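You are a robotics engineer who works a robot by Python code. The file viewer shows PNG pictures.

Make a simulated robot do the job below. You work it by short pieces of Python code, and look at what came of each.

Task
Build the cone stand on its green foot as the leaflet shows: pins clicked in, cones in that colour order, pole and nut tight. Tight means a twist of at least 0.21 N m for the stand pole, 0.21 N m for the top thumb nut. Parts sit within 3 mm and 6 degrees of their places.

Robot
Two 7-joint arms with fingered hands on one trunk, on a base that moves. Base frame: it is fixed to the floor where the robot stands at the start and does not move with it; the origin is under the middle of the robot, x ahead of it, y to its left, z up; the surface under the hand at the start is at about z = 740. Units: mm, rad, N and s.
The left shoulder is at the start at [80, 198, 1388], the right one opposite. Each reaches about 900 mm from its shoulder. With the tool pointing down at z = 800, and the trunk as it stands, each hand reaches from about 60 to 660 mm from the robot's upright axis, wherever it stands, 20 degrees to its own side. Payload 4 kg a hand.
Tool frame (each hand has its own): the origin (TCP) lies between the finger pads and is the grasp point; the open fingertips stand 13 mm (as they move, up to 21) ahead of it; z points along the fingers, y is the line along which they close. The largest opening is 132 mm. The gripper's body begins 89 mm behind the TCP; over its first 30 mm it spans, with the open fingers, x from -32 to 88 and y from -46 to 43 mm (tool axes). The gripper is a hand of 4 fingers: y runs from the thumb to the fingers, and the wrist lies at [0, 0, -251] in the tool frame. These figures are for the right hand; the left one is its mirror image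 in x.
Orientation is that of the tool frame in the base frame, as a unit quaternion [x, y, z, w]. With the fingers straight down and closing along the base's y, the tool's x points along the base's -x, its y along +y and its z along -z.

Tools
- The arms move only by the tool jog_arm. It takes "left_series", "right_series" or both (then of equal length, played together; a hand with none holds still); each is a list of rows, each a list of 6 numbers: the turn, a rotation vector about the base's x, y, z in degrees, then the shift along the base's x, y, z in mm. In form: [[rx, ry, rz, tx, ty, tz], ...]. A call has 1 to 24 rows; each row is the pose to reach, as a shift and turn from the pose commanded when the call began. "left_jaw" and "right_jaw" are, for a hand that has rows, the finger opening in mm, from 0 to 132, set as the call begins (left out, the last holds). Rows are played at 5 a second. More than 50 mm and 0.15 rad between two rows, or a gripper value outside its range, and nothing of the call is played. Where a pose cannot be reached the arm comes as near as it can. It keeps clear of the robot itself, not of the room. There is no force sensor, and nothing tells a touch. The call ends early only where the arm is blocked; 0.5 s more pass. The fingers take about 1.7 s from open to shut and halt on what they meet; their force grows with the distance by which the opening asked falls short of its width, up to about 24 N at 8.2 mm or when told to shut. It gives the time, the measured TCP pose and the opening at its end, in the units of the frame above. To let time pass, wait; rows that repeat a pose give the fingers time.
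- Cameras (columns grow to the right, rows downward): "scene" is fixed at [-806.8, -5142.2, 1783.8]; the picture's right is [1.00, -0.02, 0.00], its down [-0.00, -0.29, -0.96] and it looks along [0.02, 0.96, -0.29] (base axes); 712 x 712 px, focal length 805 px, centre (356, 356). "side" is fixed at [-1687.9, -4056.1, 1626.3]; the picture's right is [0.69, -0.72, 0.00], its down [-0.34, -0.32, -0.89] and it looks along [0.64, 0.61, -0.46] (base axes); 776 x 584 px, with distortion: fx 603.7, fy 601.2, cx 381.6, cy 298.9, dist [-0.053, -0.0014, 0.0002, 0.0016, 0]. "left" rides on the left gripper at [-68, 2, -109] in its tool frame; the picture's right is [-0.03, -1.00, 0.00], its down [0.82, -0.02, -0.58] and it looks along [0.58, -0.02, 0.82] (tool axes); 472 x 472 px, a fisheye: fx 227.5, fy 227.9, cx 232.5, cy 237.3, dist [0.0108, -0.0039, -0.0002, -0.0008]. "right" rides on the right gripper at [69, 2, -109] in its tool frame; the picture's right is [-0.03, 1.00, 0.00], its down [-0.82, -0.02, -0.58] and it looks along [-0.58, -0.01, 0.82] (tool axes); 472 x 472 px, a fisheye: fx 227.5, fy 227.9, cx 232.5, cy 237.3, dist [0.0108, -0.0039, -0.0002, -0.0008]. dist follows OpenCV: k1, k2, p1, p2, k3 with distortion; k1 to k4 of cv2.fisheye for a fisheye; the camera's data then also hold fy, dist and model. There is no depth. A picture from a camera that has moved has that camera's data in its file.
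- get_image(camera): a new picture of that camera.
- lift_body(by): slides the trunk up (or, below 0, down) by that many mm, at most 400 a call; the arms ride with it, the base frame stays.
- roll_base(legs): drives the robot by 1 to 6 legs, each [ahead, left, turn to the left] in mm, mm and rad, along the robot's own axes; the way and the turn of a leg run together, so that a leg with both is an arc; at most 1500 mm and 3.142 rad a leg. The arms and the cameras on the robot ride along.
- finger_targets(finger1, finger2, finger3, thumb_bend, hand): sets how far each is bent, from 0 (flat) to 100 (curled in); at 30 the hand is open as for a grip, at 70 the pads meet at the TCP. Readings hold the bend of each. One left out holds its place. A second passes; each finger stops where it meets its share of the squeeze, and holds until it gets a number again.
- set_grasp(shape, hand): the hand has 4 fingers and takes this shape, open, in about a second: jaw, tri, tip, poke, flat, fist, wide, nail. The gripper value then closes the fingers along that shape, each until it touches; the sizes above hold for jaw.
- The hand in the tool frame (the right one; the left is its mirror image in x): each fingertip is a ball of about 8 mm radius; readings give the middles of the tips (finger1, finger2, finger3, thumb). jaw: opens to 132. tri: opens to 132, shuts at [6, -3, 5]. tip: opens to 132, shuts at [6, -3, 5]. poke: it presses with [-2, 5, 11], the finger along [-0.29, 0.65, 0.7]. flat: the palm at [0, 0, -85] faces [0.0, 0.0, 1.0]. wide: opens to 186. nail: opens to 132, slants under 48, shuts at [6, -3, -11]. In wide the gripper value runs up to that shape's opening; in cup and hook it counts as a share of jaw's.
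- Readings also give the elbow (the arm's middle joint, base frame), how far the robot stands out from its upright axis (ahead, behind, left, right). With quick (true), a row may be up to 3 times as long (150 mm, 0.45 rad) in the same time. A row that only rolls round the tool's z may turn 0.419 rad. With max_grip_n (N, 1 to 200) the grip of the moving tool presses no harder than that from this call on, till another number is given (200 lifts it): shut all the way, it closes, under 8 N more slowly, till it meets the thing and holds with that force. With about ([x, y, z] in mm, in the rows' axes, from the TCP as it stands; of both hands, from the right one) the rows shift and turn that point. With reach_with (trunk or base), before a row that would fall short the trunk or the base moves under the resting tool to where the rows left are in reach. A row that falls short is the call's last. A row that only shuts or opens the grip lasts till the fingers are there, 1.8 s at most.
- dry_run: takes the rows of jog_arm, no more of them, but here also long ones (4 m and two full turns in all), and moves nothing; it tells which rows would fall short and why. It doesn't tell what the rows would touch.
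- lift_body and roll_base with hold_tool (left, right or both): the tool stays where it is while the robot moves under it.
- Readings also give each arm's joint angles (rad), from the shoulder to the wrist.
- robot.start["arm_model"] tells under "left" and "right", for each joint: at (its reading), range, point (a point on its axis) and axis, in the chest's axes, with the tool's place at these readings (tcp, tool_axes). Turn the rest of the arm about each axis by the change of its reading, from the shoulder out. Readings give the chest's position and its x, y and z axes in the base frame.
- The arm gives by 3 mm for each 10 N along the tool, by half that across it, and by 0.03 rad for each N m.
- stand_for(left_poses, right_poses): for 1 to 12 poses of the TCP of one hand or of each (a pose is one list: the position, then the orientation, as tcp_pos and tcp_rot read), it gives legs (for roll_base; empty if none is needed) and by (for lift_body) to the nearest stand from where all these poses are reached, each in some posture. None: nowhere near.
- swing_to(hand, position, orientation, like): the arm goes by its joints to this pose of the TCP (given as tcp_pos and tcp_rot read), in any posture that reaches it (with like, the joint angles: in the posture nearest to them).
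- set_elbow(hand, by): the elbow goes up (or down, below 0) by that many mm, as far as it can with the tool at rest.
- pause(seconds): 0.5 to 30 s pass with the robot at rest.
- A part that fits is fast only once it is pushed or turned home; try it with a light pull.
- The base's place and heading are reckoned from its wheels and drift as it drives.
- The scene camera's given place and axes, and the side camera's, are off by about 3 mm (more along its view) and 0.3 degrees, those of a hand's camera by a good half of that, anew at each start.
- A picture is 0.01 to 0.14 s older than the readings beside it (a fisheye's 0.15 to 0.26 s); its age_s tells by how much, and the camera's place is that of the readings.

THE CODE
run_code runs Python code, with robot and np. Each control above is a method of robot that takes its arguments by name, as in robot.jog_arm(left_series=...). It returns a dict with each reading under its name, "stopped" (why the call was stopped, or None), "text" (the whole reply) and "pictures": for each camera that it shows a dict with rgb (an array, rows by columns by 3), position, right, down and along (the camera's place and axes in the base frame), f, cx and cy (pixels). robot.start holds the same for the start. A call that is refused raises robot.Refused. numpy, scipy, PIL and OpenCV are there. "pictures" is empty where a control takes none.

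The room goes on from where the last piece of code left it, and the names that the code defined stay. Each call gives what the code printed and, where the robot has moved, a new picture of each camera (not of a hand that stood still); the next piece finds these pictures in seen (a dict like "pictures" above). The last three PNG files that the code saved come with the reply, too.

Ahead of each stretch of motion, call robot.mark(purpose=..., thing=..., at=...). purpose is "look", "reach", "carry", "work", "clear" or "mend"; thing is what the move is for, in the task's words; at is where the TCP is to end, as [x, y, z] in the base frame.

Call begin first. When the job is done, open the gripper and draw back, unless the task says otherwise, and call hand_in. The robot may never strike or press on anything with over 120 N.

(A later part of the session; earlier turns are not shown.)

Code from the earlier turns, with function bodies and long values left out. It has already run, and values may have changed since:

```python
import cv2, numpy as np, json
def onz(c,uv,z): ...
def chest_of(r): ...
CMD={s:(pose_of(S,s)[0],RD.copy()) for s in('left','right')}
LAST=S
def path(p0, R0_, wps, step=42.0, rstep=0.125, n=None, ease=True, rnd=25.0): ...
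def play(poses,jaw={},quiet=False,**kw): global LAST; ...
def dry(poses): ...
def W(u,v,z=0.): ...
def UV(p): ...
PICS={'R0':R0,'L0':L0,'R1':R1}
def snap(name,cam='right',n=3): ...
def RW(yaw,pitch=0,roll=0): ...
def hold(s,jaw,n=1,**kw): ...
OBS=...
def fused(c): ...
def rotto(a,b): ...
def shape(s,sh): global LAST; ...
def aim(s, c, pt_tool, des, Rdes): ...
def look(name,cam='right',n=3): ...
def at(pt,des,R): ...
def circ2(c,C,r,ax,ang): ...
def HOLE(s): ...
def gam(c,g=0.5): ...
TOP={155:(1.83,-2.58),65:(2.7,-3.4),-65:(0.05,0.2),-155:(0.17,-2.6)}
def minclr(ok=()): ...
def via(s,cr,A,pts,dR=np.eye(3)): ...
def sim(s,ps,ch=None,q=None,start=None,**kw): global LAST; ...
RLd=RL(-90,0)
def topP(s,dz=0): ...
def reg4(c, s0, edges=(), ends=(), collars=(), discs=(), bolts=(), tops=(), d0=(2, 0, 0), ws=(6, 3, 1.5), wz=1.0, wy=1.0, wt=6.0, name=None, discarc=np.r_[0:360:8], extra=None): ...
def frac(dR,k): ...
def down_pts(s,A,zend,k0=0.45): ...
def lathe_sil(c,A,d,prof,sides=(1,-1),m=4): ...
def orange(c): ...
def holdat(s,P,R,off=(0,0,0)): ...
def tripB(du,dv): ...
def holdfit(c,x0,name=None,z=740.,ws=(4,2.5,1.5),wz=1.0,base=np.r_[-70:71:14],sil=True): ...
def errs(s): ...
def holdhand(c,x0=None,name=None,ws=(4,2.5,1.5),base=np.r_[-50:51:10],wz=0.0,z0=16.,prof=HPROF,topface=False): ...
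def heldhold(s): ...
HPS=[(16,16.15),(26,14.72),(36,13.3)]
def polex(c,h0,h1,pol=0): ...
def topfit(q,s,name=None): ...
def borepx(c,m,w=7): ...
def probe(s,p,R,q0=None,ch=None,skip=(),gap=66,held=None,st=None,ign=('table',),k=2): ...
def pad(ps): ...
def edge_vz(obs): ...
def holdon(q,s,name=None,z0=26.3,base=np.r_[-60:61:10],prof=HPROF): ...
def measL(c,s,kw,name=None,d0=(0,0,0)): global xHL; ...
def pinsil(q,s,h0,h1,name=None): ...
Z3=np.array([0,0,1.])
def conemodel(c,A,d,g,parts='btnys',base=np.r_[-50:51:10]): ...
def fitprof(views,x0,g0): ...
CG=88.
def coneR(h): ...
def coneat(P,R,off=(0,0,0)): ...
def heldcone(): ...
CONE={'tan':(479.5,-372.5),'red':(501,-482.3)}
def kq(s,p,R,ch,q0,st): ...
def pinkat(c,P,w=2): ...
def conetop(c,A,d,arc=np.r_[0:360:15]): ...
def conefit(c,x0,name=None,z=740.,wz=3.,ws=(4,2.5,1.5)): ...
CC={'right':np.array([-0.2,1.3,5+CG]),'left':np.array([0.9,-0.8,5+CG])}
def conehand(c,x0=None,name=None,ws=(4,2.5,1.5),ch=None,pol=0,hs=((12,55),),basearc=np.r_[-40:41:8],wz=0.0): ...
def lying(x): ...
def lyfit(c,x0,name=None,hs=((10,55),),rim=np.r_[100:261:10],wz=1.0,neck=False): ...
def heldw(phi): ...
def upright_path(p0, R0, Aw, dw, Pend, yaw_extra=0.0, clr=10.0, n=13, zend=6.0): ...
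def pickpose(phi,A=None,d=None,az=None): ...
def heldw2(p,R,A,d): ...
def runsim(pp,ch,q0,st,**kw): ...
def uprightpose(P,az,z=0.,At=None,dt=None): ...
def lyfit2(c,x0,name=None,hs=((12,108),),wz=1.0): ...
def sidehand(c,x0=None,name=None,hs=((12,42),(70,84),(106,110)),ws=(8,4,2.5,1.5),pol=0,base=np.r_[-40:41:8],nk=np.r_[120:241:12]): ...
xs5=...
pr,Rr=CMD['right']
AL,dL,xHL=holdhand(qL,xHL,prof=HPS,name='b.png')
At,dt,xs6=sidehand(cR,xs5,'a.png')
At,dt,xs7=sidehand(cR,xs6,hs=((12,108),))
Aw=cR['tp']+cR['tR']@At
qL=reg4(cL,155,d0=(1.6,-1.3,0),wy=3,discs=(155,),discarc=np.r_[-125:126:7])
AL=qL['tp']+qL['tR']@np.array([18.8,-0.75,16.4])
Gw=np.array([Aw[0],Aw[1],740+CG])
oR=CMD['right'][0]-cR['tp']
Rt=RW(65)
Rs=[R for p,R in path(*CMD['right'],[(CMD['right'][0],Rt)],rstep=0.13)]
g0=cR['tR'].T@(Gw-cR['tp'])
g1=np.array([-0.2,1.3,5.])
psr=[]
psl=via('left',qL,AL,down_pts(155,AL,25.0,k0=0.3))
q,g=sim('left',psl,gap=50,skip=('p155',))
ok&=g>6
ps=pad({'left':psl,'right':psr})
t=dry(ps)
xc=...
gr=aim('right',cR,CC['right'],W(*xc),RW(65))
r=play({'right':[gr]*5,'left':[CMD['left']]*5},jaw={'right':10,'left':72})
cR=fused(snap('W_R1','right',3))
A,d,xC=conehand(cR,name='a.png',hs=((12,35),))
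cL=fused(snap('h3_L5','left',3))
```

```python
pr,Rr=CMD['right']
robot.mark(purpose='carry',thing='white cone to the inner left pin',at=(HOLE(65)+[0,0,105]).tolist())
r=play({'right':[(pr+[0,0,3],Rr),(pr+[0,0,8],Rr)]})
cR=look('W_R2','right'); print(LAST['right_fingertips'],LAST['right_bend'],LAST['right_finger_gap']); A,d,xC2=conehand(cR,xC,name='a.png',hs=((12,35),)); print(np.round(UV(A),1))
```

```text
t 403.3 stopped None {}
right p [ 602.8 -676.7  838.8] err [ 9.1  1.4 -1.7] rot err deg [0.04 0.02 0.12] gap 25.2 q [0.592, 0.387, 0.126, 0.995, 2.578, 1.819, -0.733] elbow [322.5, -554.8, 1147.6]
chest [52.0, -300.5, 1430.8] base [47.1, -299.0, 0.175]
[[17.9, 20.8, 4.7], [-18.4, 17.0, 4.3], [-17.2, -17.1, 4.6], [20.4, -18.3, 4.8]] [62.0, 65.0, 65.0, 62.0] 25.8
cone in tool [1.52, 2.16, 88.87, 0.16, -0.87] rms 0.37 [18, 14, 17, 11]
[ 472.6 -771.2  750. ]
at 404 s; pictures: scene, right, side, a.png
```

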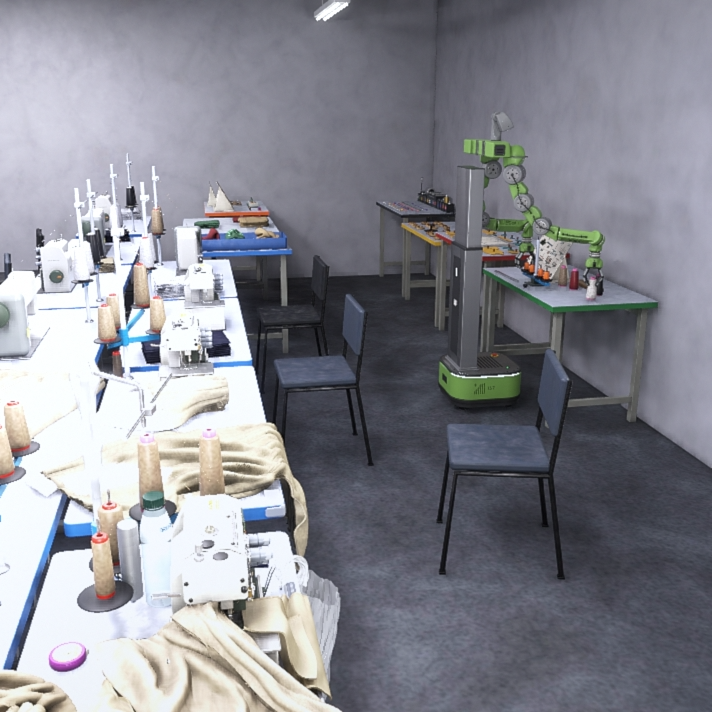

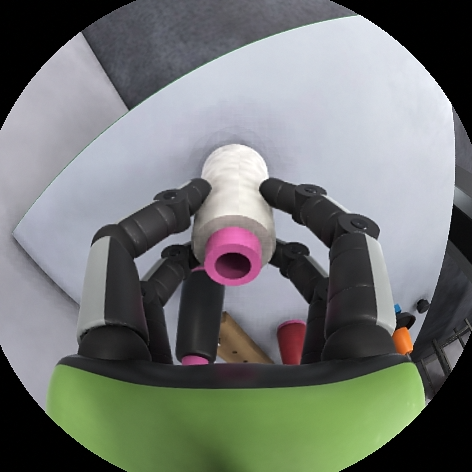

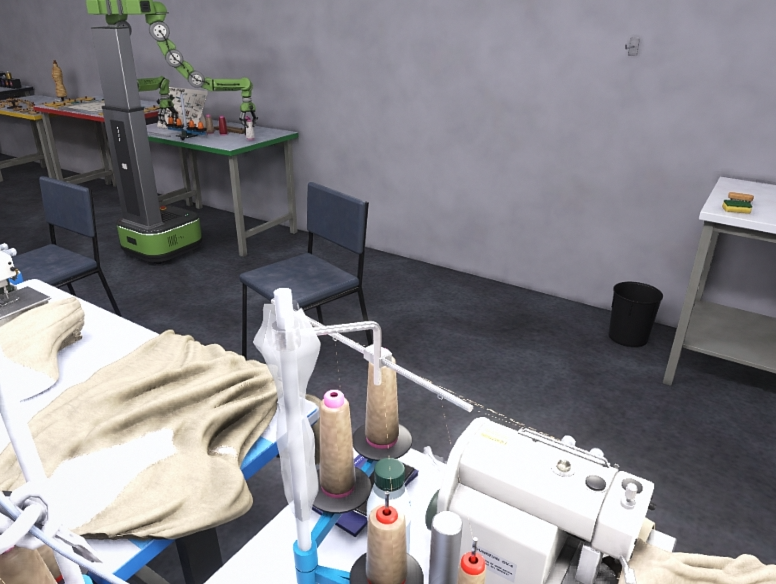

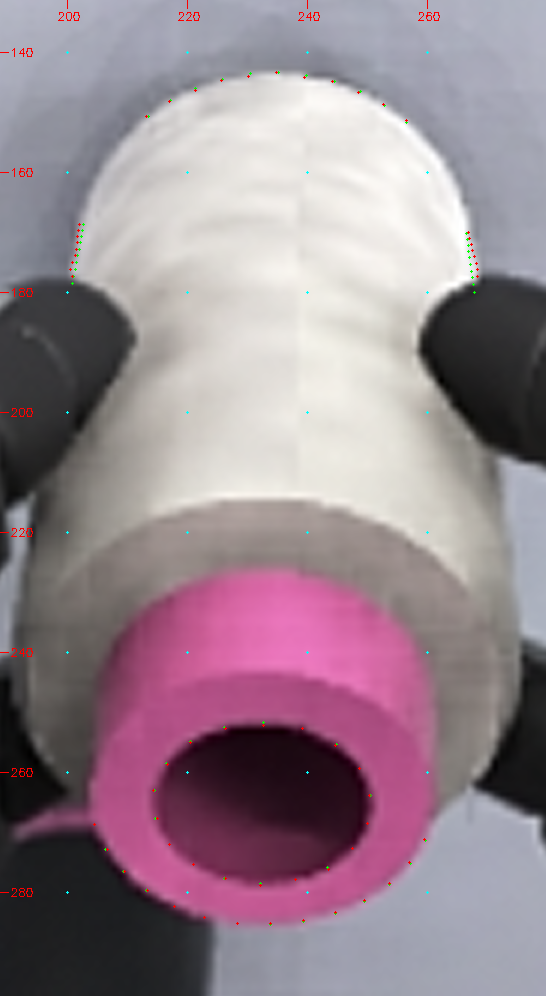

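```python
OBS['h155']=(334,-147,808,851,17)
pr,Rr=CMD['right']; pl,Rl=CMD['left']; oR=errs('right')*[1,1,0]
Rw=RW(-60); gr=at(xC2[:3],topP(65,14),Rw); gr=(gr[0]-W(6,0,0),Rw)
wr=[(pr+W(-5,10,70),RW(55)),(W(430,-620,975),RW(30)),(W(435,-420,985),RW(-15)),(W(432,-290,985),RW(-50)),(W(395,-225,985),Rw),gr]
psr=path(*CMD['right'],wr,step=41,rnd=22,rstep=0.13)
psl=path(*CMD['left'],[(pl+[0,0,85],Rl),(W(420,-130,915),RLd),(W(440,-50,915),RLd)],step=35)
q,g=sim('right',psr,gap=34,held=heldcone()); ok=g>6 and minclr(('table','held/p65'))>15
q,g=sim('left',psl,gap=72,skip=('h155','disc155')); ok&=g>6 and minclr(('table',))>8
ps=pad({'left':psl,'right':psr}); print([round(np.linalg.norm(a[0]-b[0])) for a,b in zip(ps['left'],ps['right'])])
t=dry(ps); print(t[:200],ok)
```

```text
right body gap [157, 146, 130, 114, 99, 85, 79, 75, 72, 71, 69, 70, 75, 80, 87, 94, 101, 104, 102, 96, 97]
rows 21 clear: [('hand/pole', 2, 18), ('held/p65', 10, 20), ('held/table', 14, 0), ('held/tan', 26, 13), ('held/pole', 27, 20), ('held/red', 29, 10)]
qmin [-0.81 -0.16  0.19  1.09  1.84  1.94 -0.74  0.01] qmax [0.6  0.32 0.59 1.69 2.51 2.86 2.13 0.07] end [-0.81 -0.11  0.5   1.67  1.84  2.86  2.13  0.02]
left body gap [20, 20, 20, 20, 19, 25, 31, 41, 45]
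rows 9 clear: [('hand/p155', 19, 0), ('hand/leaf', 30, 8), ('hand/disc65', 56, 0), ('hand/h65', 72, 0), ('hand/table', 80, 0), ('hand/p65', 82, 4)]
qmin [-0.07 -0.75  0.73  1.19  2.37  1.9  -0.91  0.  ] qmax [ 0.16 -0.35  0.92  1.57  2.55  2.19 -0.54  0.01] end [ 0.16 -0.35  0.9   1.19  2.38  2.17 -0.91  0.  ]
[655, 648, 615, 573, 534, 505, 500, 498, 479, 448, 416, 385, 357, 330, 304, 278, 251, 218, 200, 220, 231]
every row is in reach
left fingertips at the last pose, as now bent (base frame): [[406.0, 37.0, 906.0], [413.0, 2.0, 906.0], [499.0, 18.0, 907.0], [493.0, 53.0, 907.0]]
right fingertips at the last p False
at 404 s; pictures: scene, side
```

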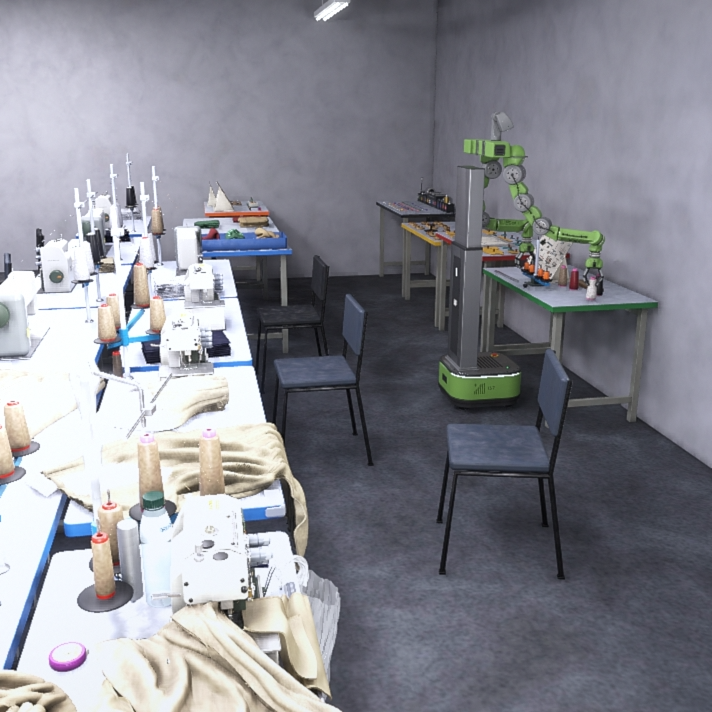

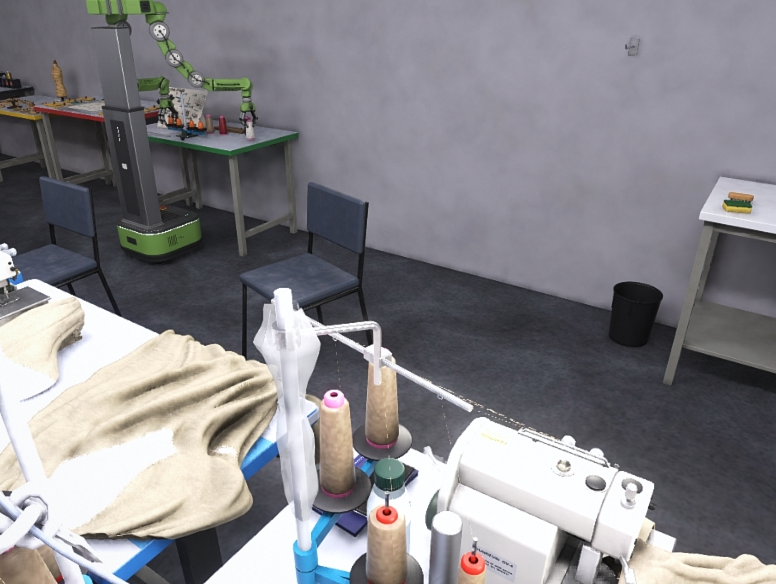

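```python
wr=[(pr+W(-5,10,70),RW(55)),(W(430,-620,975),RW(30)),(W(435,-420,983),RW(-15)),(W(432,-285,983),RW(-52)),(W(400,-215,983),RW(-68)),(W(345,-212,983),RW(-66)),gr]
psr=path(*CMD['right'],wr,step=41,rnd=15,rstep=0.13)
psl=path(*CMD['left'],[(pl+[0,0,85],Rl),(W(420,-125,915),RLd),(W(435,-25,915),RLd)],step=35)
q,g=sim('right',psr,gap=34,held=heldcone()); ok=g>6 and minclr(('table','held/p65'))>14
q,g=sim('left',psl,gap=72,skip=('h155','disc155')); ok&=g>6 and minclr(('table',))>8
ps=pad({'left':psl,'right':psr}); print([round(np.linalg.norm(a[0]-b[0])) for a,b in zip(ps['left'],ps['right'])])
t=dry(ps); print(t[:30],ok)
if ok and t.startswith('every row'):
    r=play(ps)
    cR=look('W_R3','right'); cL=fused(snap('W_L3','left',3)); print(LAST['right_fingertips'],LAST['right_bend'])
    A,d,xC=conehand(cR,xC2,name='a.png',hs=((12,35),)); print(np.round(UV(A-HOLE(65)),1))
```

```text
right body gap [157, 146, 130, 114, 99, 84, 79, 75, 73, 72, 71, 73, 77, 82, 89, 96, 104, 107, 110, 104, 98, 97]
rows 22 clear: [('hand/pole', 9, 17), ('held/p65', 9, 20), ('held/table', 14, 0), ('held/tan', 24, 13), ('held/pole', 27, 21), ('held/red', 28, 10)]
qmin [-0.82 -0.16  0.11  1.09  1.84  1.95 -0.74  0.01] qmax [0.6  0.32 0.59 1.7  2.51 2.86 2.21 0.09] end [-0.81 -0.11  0.5   1.67  1.84  2.86  2.13  0.02]
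left body gap [20, 20, 20, 19, 19, 26, 34, 43, 47]
rows 9 clear: [('hand/p155', 19, 0), ('hand/leaf', 34, 8), ('hand/disc65', 56, 0), ('hand/h65', 72, 0), ('hand/table', 81, 0), ('hand/p65', 83, 0)]
qmin [-0.07 -0.74  0.73  1.19  2.37  1.9  -0.98  0.  ] qmax [ 0.23 -0.36  0.92  1.56  2.54  2.19 -0.54  0.01] end [ 0.23 -0.36  0.91  1.19  2.39  2.17 -0.98  0.  ]
[655, 649, 615, 574, 536, 521, 520, 520, 503, 471, 439, 407, 380, 353, 327, 301, 275, 246, 217, 210, 232, 249]
every row is in reach
left fin False
at 404 s; pictures: scene, side
```

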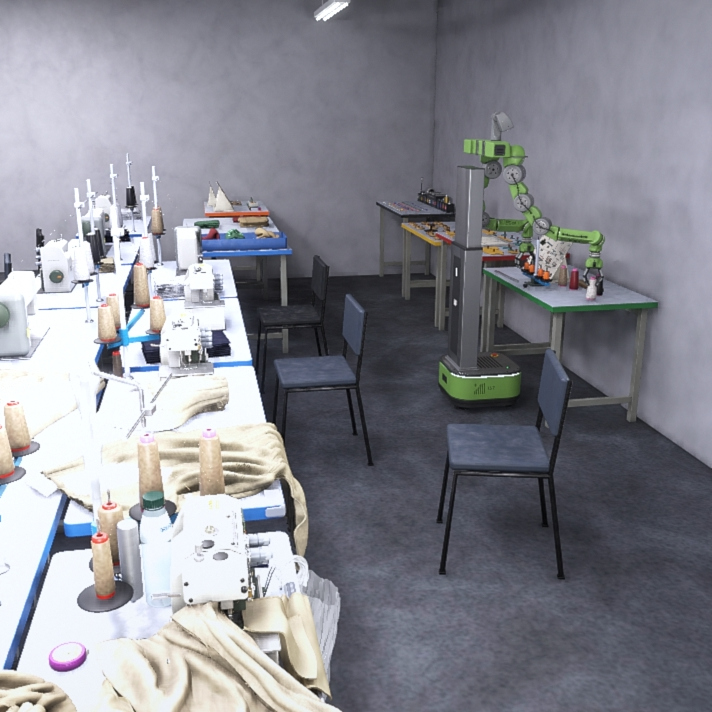

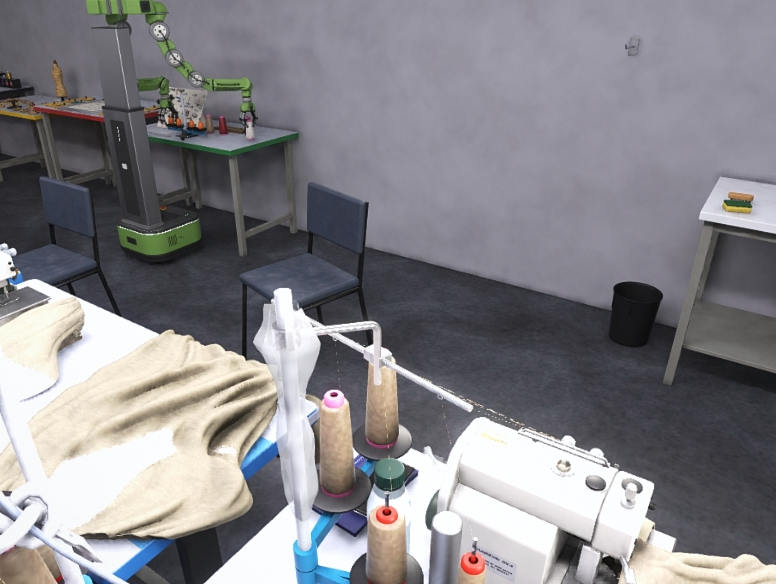

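```python
wr=[(pr+W(-5,10,70),RW(55)),(W(430,-620,975),RW(30)),(W(440,-420,983),RW(-15)),(W(446,-268,983),RW(-54)),(W(405,-208,983),RW(-68)),(W(345,-212,983),RW(-66)),gr]
psr=path(*CMD['right'],wr,step=41,rnd=15,rstep=0.13)
q,g=sim('right',psr,gap=34,held=heldcone()); ok=g>6 and minclr(('table','held/p65'))>14
ps=pad({'left':psl,'right':psr}); print(min(round(np.linalg.norm(a[0]-b[0])) for a,b in zip(ps['left'],ps['right'])))
t=dry(ps); print(t[:30],ok)
if ok and t.startswith('every row'):
    r=play(ps)
    cR=look('W_R3','right'); cL=fused(snap('W_L3','left',3)); print(LAST['right_fingertips'],LAST['right_bend'])
    A,d,xC=conehand(cR,xC2,name='a.png',hs=((12,35),)); print(np.round(UV(A-HOLE(65)),1))
```

```text
right body gap [157, 146, 130, 114, 98, 84, 79, 76, 74, 74, 74, 77, 82, 90, 98, 106, 114, 116, 115, 106, 98, 97]
rows 22 clear: [('held/p65', 9, 20), ('held/table', 14, 0), ('hand/pole', 23, 21), ('held/tan', 24, 12), ('held/red', 26, 10), ('held/pole', 27, 21)]
qmin [-0.82 -0.16  0.06  1.09  1.84  1.95 -0.74  0.01] qmax [0.6  0.33 0.59 1.7  2.51 2.86 2.22 0.09] end [-0.81 -0.11  0.5   1.67  1.84  2.86  2.13  0.02]
205
every row is in reach
left fin True
t 409.3 stopped None {}
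left p [444.1  50.9 912.6] err [11.4 -0.  -2.4] rot err deg [-0.05 -0.41  0.14] gap 72.4 q [0.216, -0.33, 0.904, 1.155, 2.407, 2.135, -0.948] elbow [155.2, -67.5, 1153.6]
right p [ 371.1 -177.   981.2] err [ 6.9  2.1 -1.4] rot err deg [0.15 0.06 0.35] gap 26.3 q [-0.794, -0.164, 0.606, 1.588, 1.963, 2.737, 2.222] elbow [204.4, -415.9, 1128.7]
chest [50.5, -297.7, 1432.9] base [47.1, -299.1, 0.175]
[[17.7, 21.2, 3.5], [-18.4, 17.0, 4.3], [-17.8, -17.3, 4.2], [19.4, -19.3, 4.1]] [63.0, 65.0, 65.0, 62.0]
cone in tool [2.81, 1.61, 88.9, -0.83, -0.5] rms 0.4 [18, 12, 16, 10]
[  0.2   1.4 108.5]
at 410 s; pictures: scene, right, left, side, a.png
```

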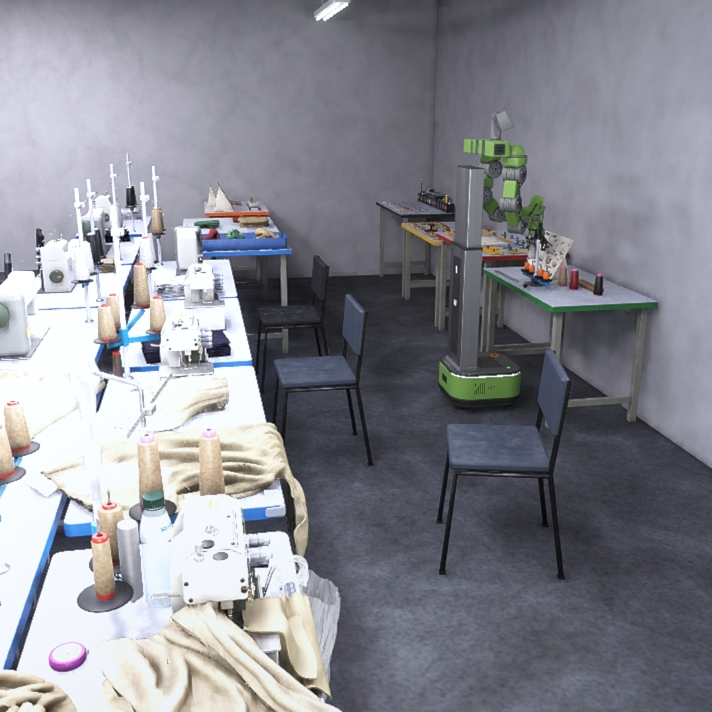

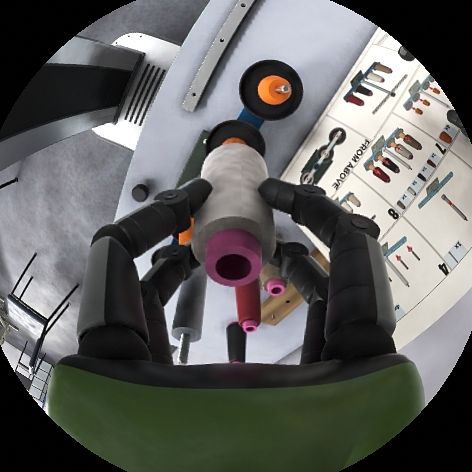

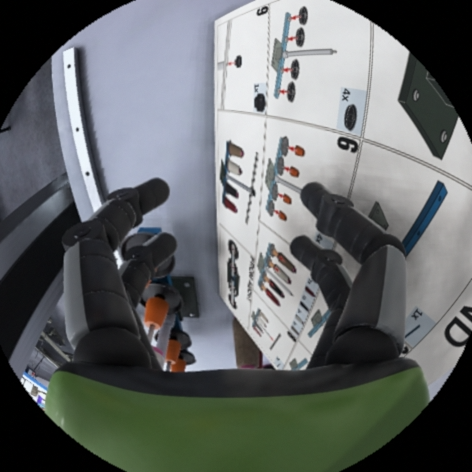

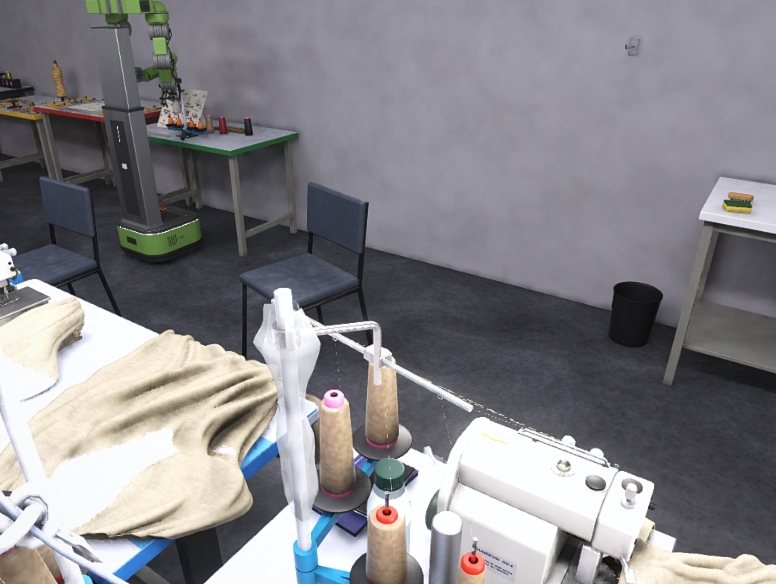

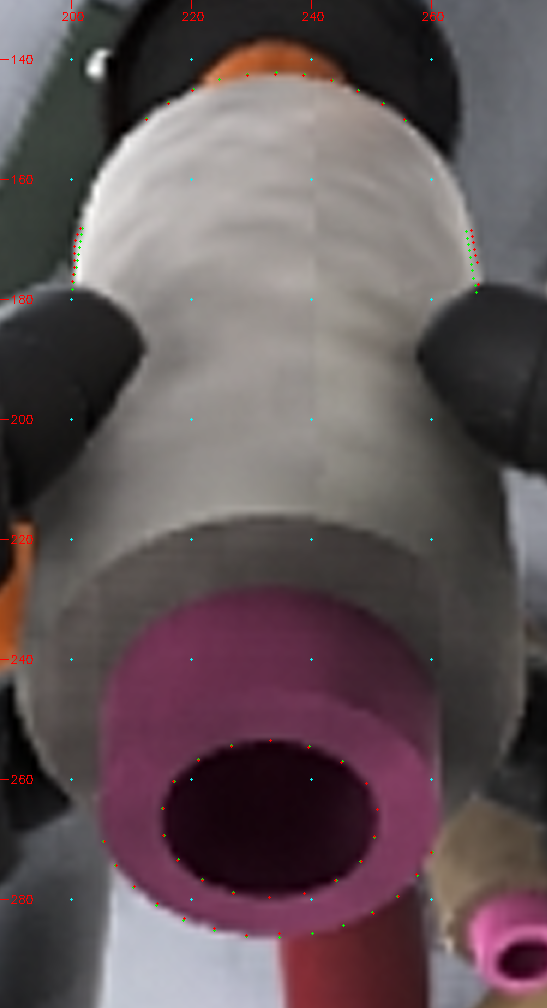

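```python
def regc(c,s0,full=(),part=(),parc=np.r_[-50:51:7],d0=(0,0,0),name=None,**kw):
    g=gam(c,0.6)
    ex=lambda cam:[(g,(lambda s:lambda x:circ2(cam(x),HOLE(s)+[0,0,19.0],38.9,[0,0,1],parc))(s),None,1) for s in part]
    return reg4(c,s0,discs=full,discarc=np.r_[-140:141:7],extra=ex,d0=d0,name=name,wy=2.,**kw)
qR=regc(cR,65,full=(155,),part=(65,),edges=((104,116,1),(104,116,-1)),name='a.png')
AR,dR_,xC=conehand(qR,xC,hs=((12,35),)); print('off',np.round(UV(AR-HOLE(65)),2),'tilt',np.round(np.degrees(UV(dR_))[:2],2))
if np.hypot(*(AR-HOLE(65))[:2])<7:
    psr=via('right',qR,AR,[HOLE(65)+[0,0,z] for z in(97,78,58,42,30,22)],frac(rotto(dR_,Z3),0.7))
    q,g=sim('right',psr,gap=34,skip=('p65','h65','disc65'))
    if g>6 and minclr()>8:
        r=play({'right':psr}); cR=look('W_R4','right')
        qR=regc(cR,65,full=(155,),part=(65,),edges=((104,116,1),(104,116,-1)),name='b.png'); AR,dR_,xC=conehand(qR,xC,hs=((12,35),)); print('off',np.round(UV(AR-HOLE(65)),2),'tilt',np.round(np.degrees(UV(dR_))[:2],2))
```

```text
reg right [1.68, -0.34, -0.81, 0.25, 0.0, -0.01] rms 0.37 [8, 35, 13]
cone in tool [2.85, 1.61, 88.84, -0.82, -0.49] rms 0.46 [18, 12, 18, 10]
off [ -1.46   1.74 109.4 ] tilt [-0.02 -1.11]
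right body gap [97, 97, 97, 97, 97, 97]
rows 6 clear: [('hand/pole', 12, 3), ('hand/p155', 50, 5), ('hand/h155', 54, 5), ('arm/pole', 61, 5), ('hand/disc155', 82, 5), ('hand/h-65', 84, 5)]
qmin [-0.8  -0.15  0.3   1.58  1.99  2.29  2.27  0.01] qmax [-0.8  -0.07  0.56  1.61  2.3   2.7   2.58  0.02] end [-0.8  -0.07  0.3   1.58  2.3   2.29  2.58  0.01]
t 412.3 stopped None {}
right p [ 372.8 -178.3  893.7] err [ 7.1  1.1 -1.5] rot err deg [0.1  0.31 0.3 ] gap 26.1 q [-0.796, -0.068, 0.319, 1.546, 2.313, 2.274, 2.58] elbow [197.9, -427.7, 1113.3]
chest [50.6, -297.5, 1432.9] base [47.1, -299.1, 0.175]
reg right [1.31, -0.99, -0.13, 0.18, -0.0, -0.0] rms 0.41 [8, 36, 13]
cone in tool [2.83, 1.58, 89.04, -0.9, -0.4] rms 0.46 [18, 14, 18, 11]
off [-0.37 -0.06 20.7 ] tilt [ 0.4  -0.39]
at 413 s; pictures: scene, right, side, a.png, b.png
```

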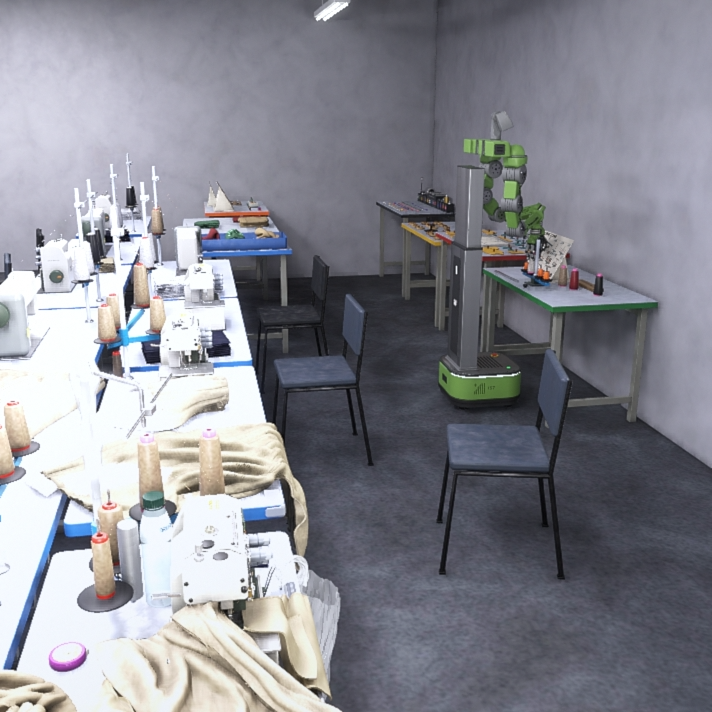

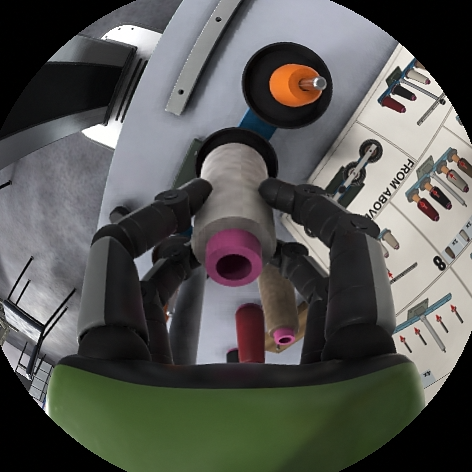

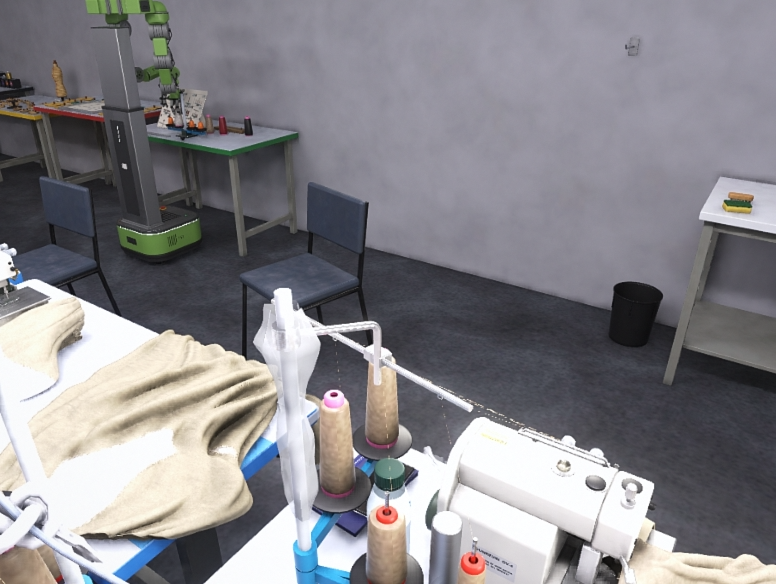

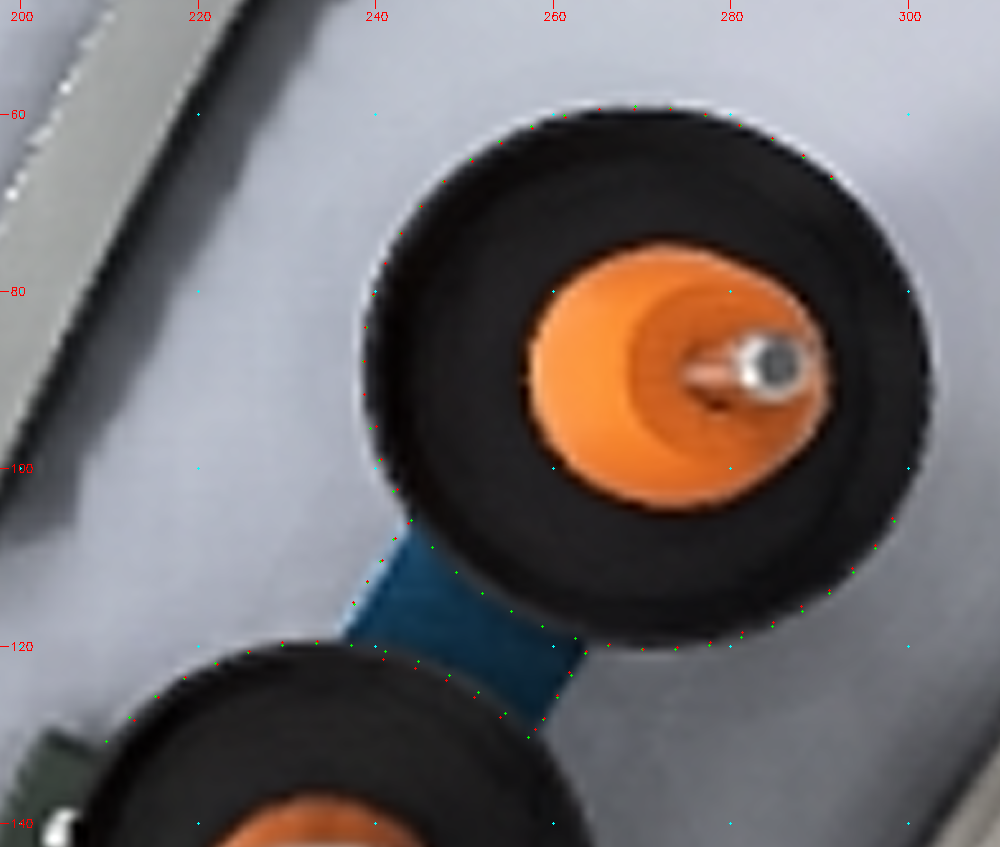

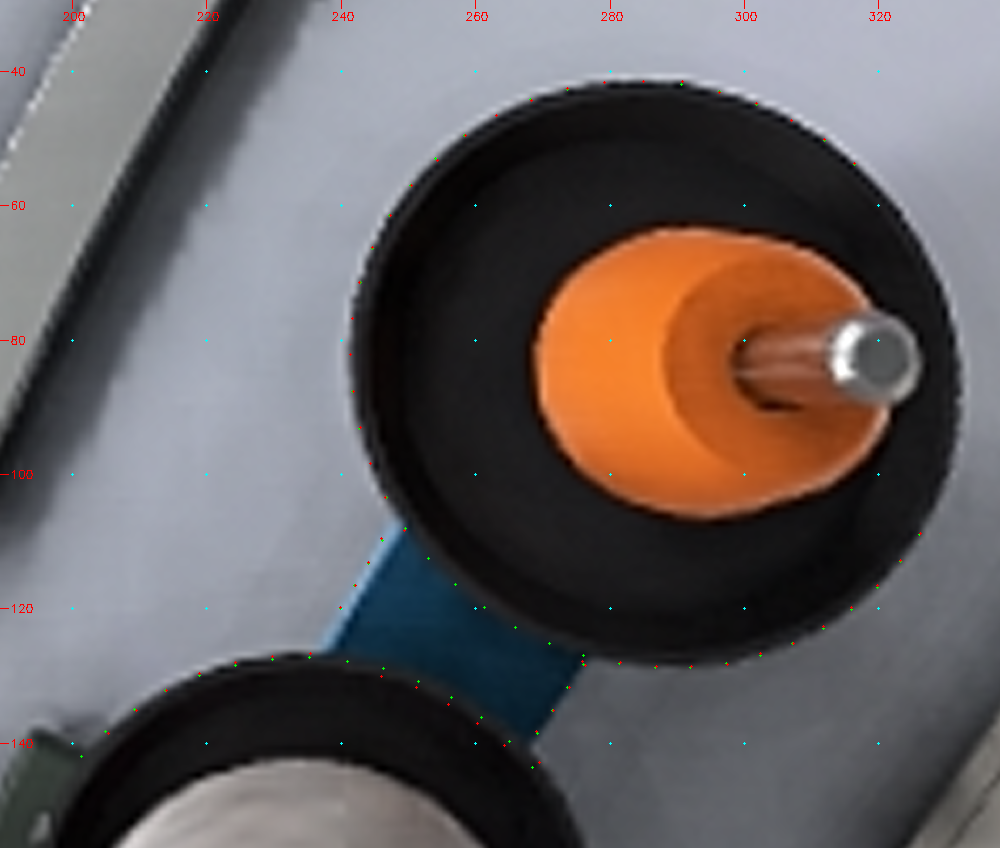

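```python
r=play({'right':via('right',qR,AR,[HOLE(65)+[0,0,z] for z in(16.5,13,10.5)])}); cR=look('W_R5','right')
qR=regc(cR,65,full=(155,),part=(65,),edges=((104,116,1),(104,116,-1))); AR,dR_,xC=conehand(qR,xC,hs=((12,35),),name='a.png'); print('off',np.round(UV(AR-HOLE(65)),2),'tilt',np.round(np.degrees(UV(dR_))[:2],2))
```

```text
t 413.9 stopped None {}
right p [ 374.3 -177.3  885.3] err [8.2 2.  0.3] rot err deg [0.1  0.31 0.3 ] gap 26.2 q [-0.794, -0.058, 0.298, 1.534, 2.339, 2.232, 2.604] elbow [197.2, -426.2, 1112.1]
chest [50.3, -299.6, 1432.9] base [47.1, -299.1, 0.175]
reg right [1.51, -0.08, -0.73, 0.31, 0.0, -0.01] rms 0.33 [8, 36, 9]
cone in tool [2.68, 1.56, 89.0, -0.82, -0.37] rms 0.42 [18, 14, 17, 11]
off [ 0.63 -0.39 12.76] tilt [ 0.35 -0.28]
at 414 s; pictures: scene, right, side, a.png
```

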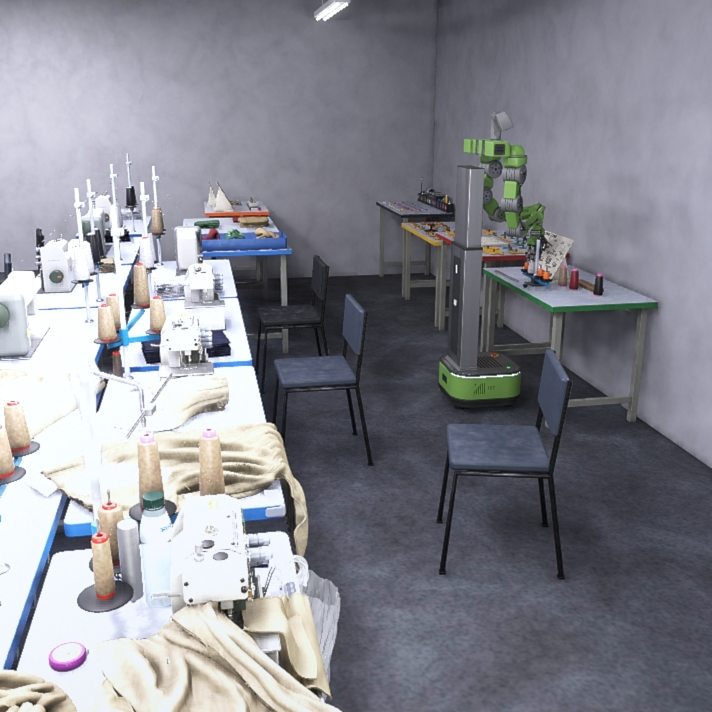

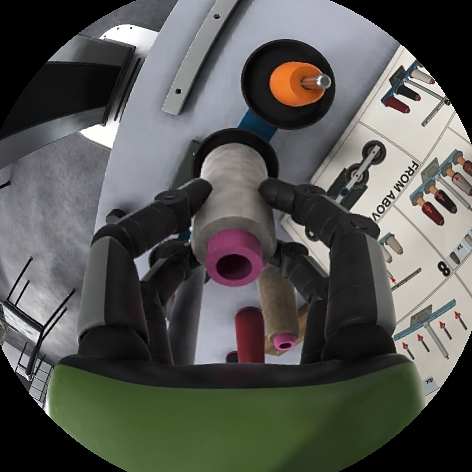

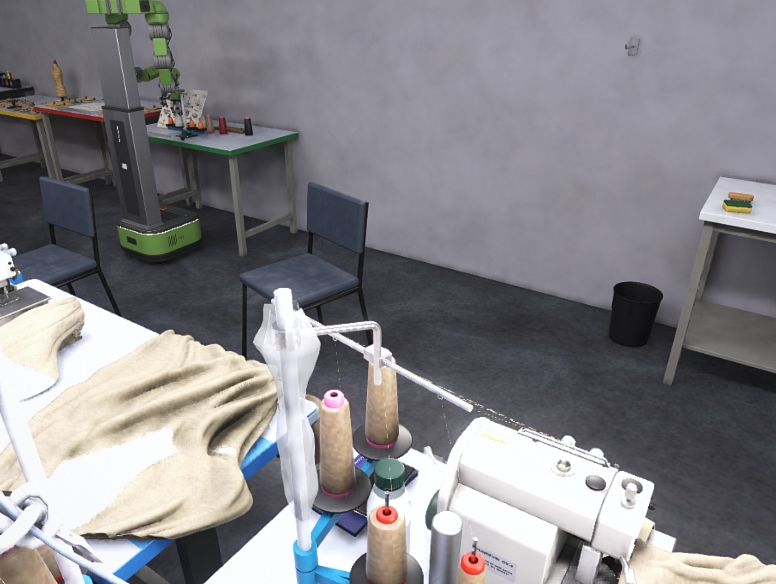

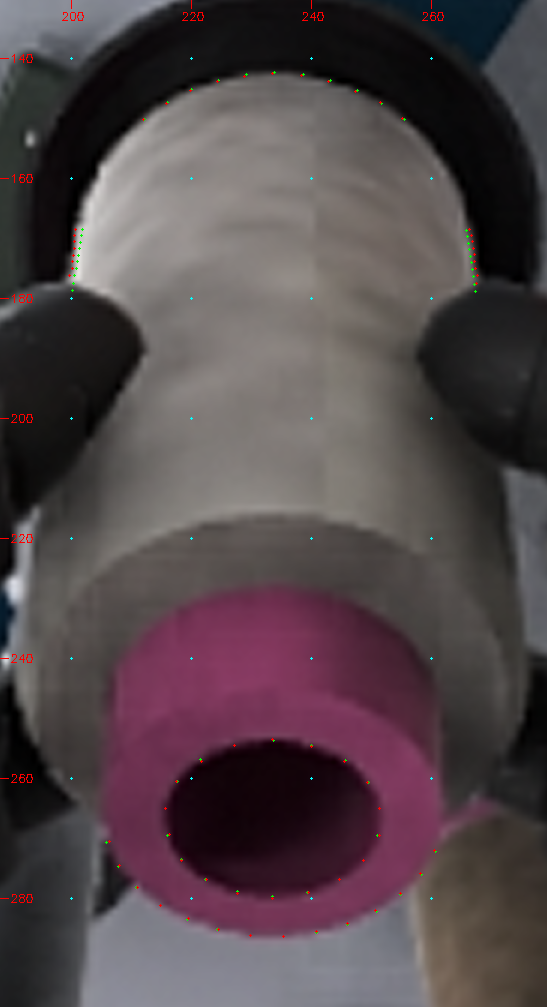

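```python
robot.mark(purpose='clear',thing='white cone',at=CMD['right'][0].tolist())
hold('right',60)
cR=fused(snap('W_R6','right',3)); qR=regc(cR,65,full=(155,),part=(65,),edges=((104,116,1),(104,116,-1))); AR,dR_,xC=conehand(qR,xC,hs=((12,35),)); print('white off',np.round(UV(AR-HOLE(65)),2),'tilt',np.round(np.degrees(UV(dR_))[:2],2))
def stcone(s): return (*UV(HOLE(s))[:2],796,922,27)
OBS['cwhite']=stcone(65)
pr,Rr=CMD['right']; pl,Rl=CMD['left']; R60=RW(60)
CC['right']=np.array([0.8,1.4,91.5]); CC['left']=np.array([0.9,-0.8,91.5])
gr=at(CC['right'],W(*CONE['black'],740),R60); gr=(gr[0]-W(7,0,-1),R60)
gl=at(CC['left'],W(*CONE['tan'],740),RLd); gl=(gl[0]-W(10,-1,-2),RLd)
wr=[(pr+[0,0,62],Rr),(W(345,-212,950),RW(-66)),(W(405,-208,950),RW(-68)),(W(446,-268,950),RW(-54)),(W(470,-430,935),RW(-10)),(gr[0]+W(-15,20,75),RW(50)),(gr[0]+[0,0,45],R60),gr]
psr=path(*CMD['right'],wr,step=42,rnd=14,rstep=0.135)
psl=path(*CMD['left'],[(W(437,-240,918),RLd),(gl[0]+W(-8,15,72),RLd),(gl[0]+[0,0,45],RLd),gl],step=40,rnd=15)
psl=[CMD['left']]*(len(psr)-len(psl))+psl
q,g=sim('right',psr,gap=64,skip=('cwhite','black','h65','p65','disc65')); ok=g>6 and minclr()>10
q,g=sim('left',psl,gap=72,skip=('tan',)); ok&=g>6 and minclr()>10
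ps={'left':psl,'right':psr}; print([round(np.linalg.norm(a[0]-b[0])) for a,b in zip(ps['left'],ps['right'])])
print(np.round([UV(p) for p,R in psr]).tolist())
t=dry(ps); print(t[:30],ok)
```

```text
t 415.8 stopped None {}
right p [ 373.5 -178.9  885.5] err [7.4 0.4 0.5] rot err deg [0.1  0.31 0.3 ] gap 60.4 q [-0.794, -0.058, 0.295, 1.532, 2.342, 2.227, 2.609] elbow [196.7, -427.9, 1111.7]
chest [50.8, -299.4, 1432.8] base [47.1, -299.0, 0.175]
tips [[18.5, 39.0, 5.2], [-17.6, 37.9, 5.1], [-17.6, -38.2, 5.9], [17.3, -38.4, 5.1]] bend [51.0, 52.0, 52.0, 51.0]
reg right [1.62, -0.78, 0.5, 0.4, -0.01, -0.01] rms 0.38 [8, 36, 12]
cone in tool [2.58, 1.93, 87.1, -0.41, -0.43] rms 0.46 [18, 14, 20, 11]
white off [ 0.57 -0.3  13.04] tilt [0.14 0.08]
right body gap [97, 97, 97, 99, 97, 95, 90, 85, 80, 76, 74, 76, 82, 90, 100, 111, 123, 137, 151, 169, 188, 197]
rows 22 clear: [('hand/pole', 12, 0), ('hand/red', 40, 15), ('hand/leaf', 44, 7), ('hand/p155', 47, 0), ('hand/h155', 49, 0), ('hand/tan', 54, 11)]
qmin [-0.81 -0.11  0.17  0.59  2.13  1.58 -0.3   0.01] qmax [0.3  0.57 0.61 1.57 2.67 2.53 2.55 0.04] end [ 0.3   0.57  0.17  0.59  2.67  1.58 -0.25  0.02]
left body gap [47, 47, 47, 47, 47, 47, 47, 47, 47, 47, 42, 36, 34, 39, 48, 58, 68, 79, 89, 101, 109, 113]
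rows 22 clear: [('hand/cwhite', 14, 15), ('hand/leaf', 23, 18), ('arm/pole', 24, 21), ('hand/pole', 27, 17), ('hand/disc-65', 51, 21), ('hand/p155', 51, 13)]
qmin [-0.59 -0.38  0.39  0.78  2.37  1.73 -0.97  0.  ] qmax [0.23 0.27 0.92 1.22 2.61 2.19 0.06 0.02] end [-0.59  0.27  0.39  0.78  2.61  1.73  0.06  0.01]
[240, 234, 202, 193, 222, 254, 282, 310, 338, 367, 375, 366, 357, 348, 339, 331, 323, 315, 306, 298, 302, 302]
[[329.0, -240.0, 908.0], [333.0, -233.0, 947.0], [364.0, -211.0, 950.0], [406.0, -212.0, 950.0], [430.0, -244.0, 950.0], [447.0, -276.0, 949.0], [451.0, -305.0, 947.0], [456.0, -333.0, 944.0], [460.0, -362.0, 941.0], [464.0, -390.0, 939.0], [468.0, -418.0, 936.0], [476.0, -446.0, 933.0], [487.0, -472.0, 929.0], [498.0, -498.0, 926.0], [509.0, -525.0, 922.0], [520.0, -551.0, 919.0], [530.0, -578.0, 915.0], [541.0, -604.0, 912.0], [552.0, -630.0, 908.0], [564.0, -648.0, 888.0], [569.0, -655.0, 851.0], [569.0, -655.0, 832.0]]
every row is in reach
left fin True
at 416 s; pictures: scene, right, side
```

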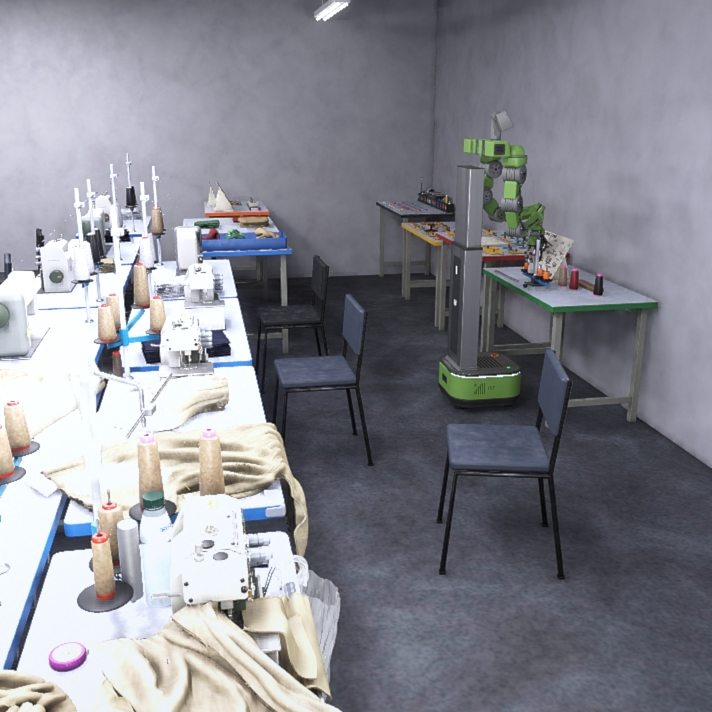

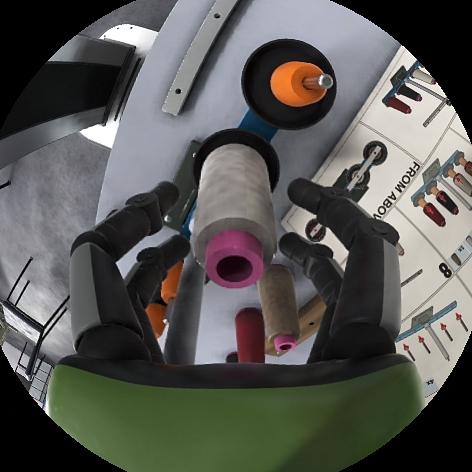

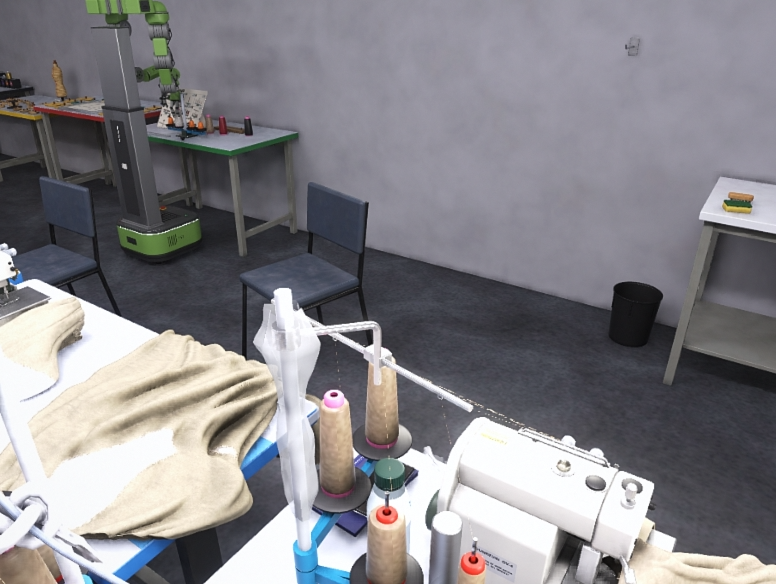

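```python
c=fused(PICS['F_R8']); pb=UV(onz(c,borepx(c,(131,185),5),865)); print(pb)
if np.hypot(pb[0]-CONE['black'][0],pb[1]-CONE['black'][1])<6:
    robot.mark(purpose='reach',thing='black cone and tan cone',at=gr[0].tolist())
    r=play(ps,jaw={'right':68})
    cR=look('K_R1','right'); cL=fused(snap('T_L1','left',3))
    xk=conefit(cR,CONE['black'],'a.png',ws=(14,8,4,2,1.5)); xt=conefit(cL,CONE['tan'],'b.png',ws=(14,8,4,2,1.5))
    print('in tool',np.round(cR['tR'].T@(W(*xk)-cR['tp']),2),np.round(cL['tR'].T@(W(*xt)-cL['tp']),2))
```

```text
[ 571.54041067 -659.32067261  865.        ]
t 421.4 stopped None {}
left p [ 537.3 -282.8  830.2] err [11.4  0.8 -3.3] rot err deg [-0.05 -0.41  0.14] gap 72.4 q [-0.581, 0.305, 0.347, 0.78, 2.616, 1.709, 0.065] elbow [259.5, -163.3, 1160.7]
right p [ 682.6 -545.5  832.1] err [ 8.5  0.7 -0.4] rot err deg [0.28 0.2  0.3 ] gap 67.2 q [0.295, 0.62, 0.113, 0.585, 2.677, 1.573, -0.244] elbow [398.9, -508.5, 1197.6]
chest [52.0, -301.2, 1433.0] base [47.1, -299.0, 0.175]
cone [ 575.57 -652.25  740.54] 0.37 [18, 14]
cone [ 483.84 -374.52  741.33] 0.73 [18, 14]
in tool [-1.7   3.41 91.4 ] [ 1.69 -2.83 89.65]
at 422 s; pictures: scene, right, left, side, a.png, b.png
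```

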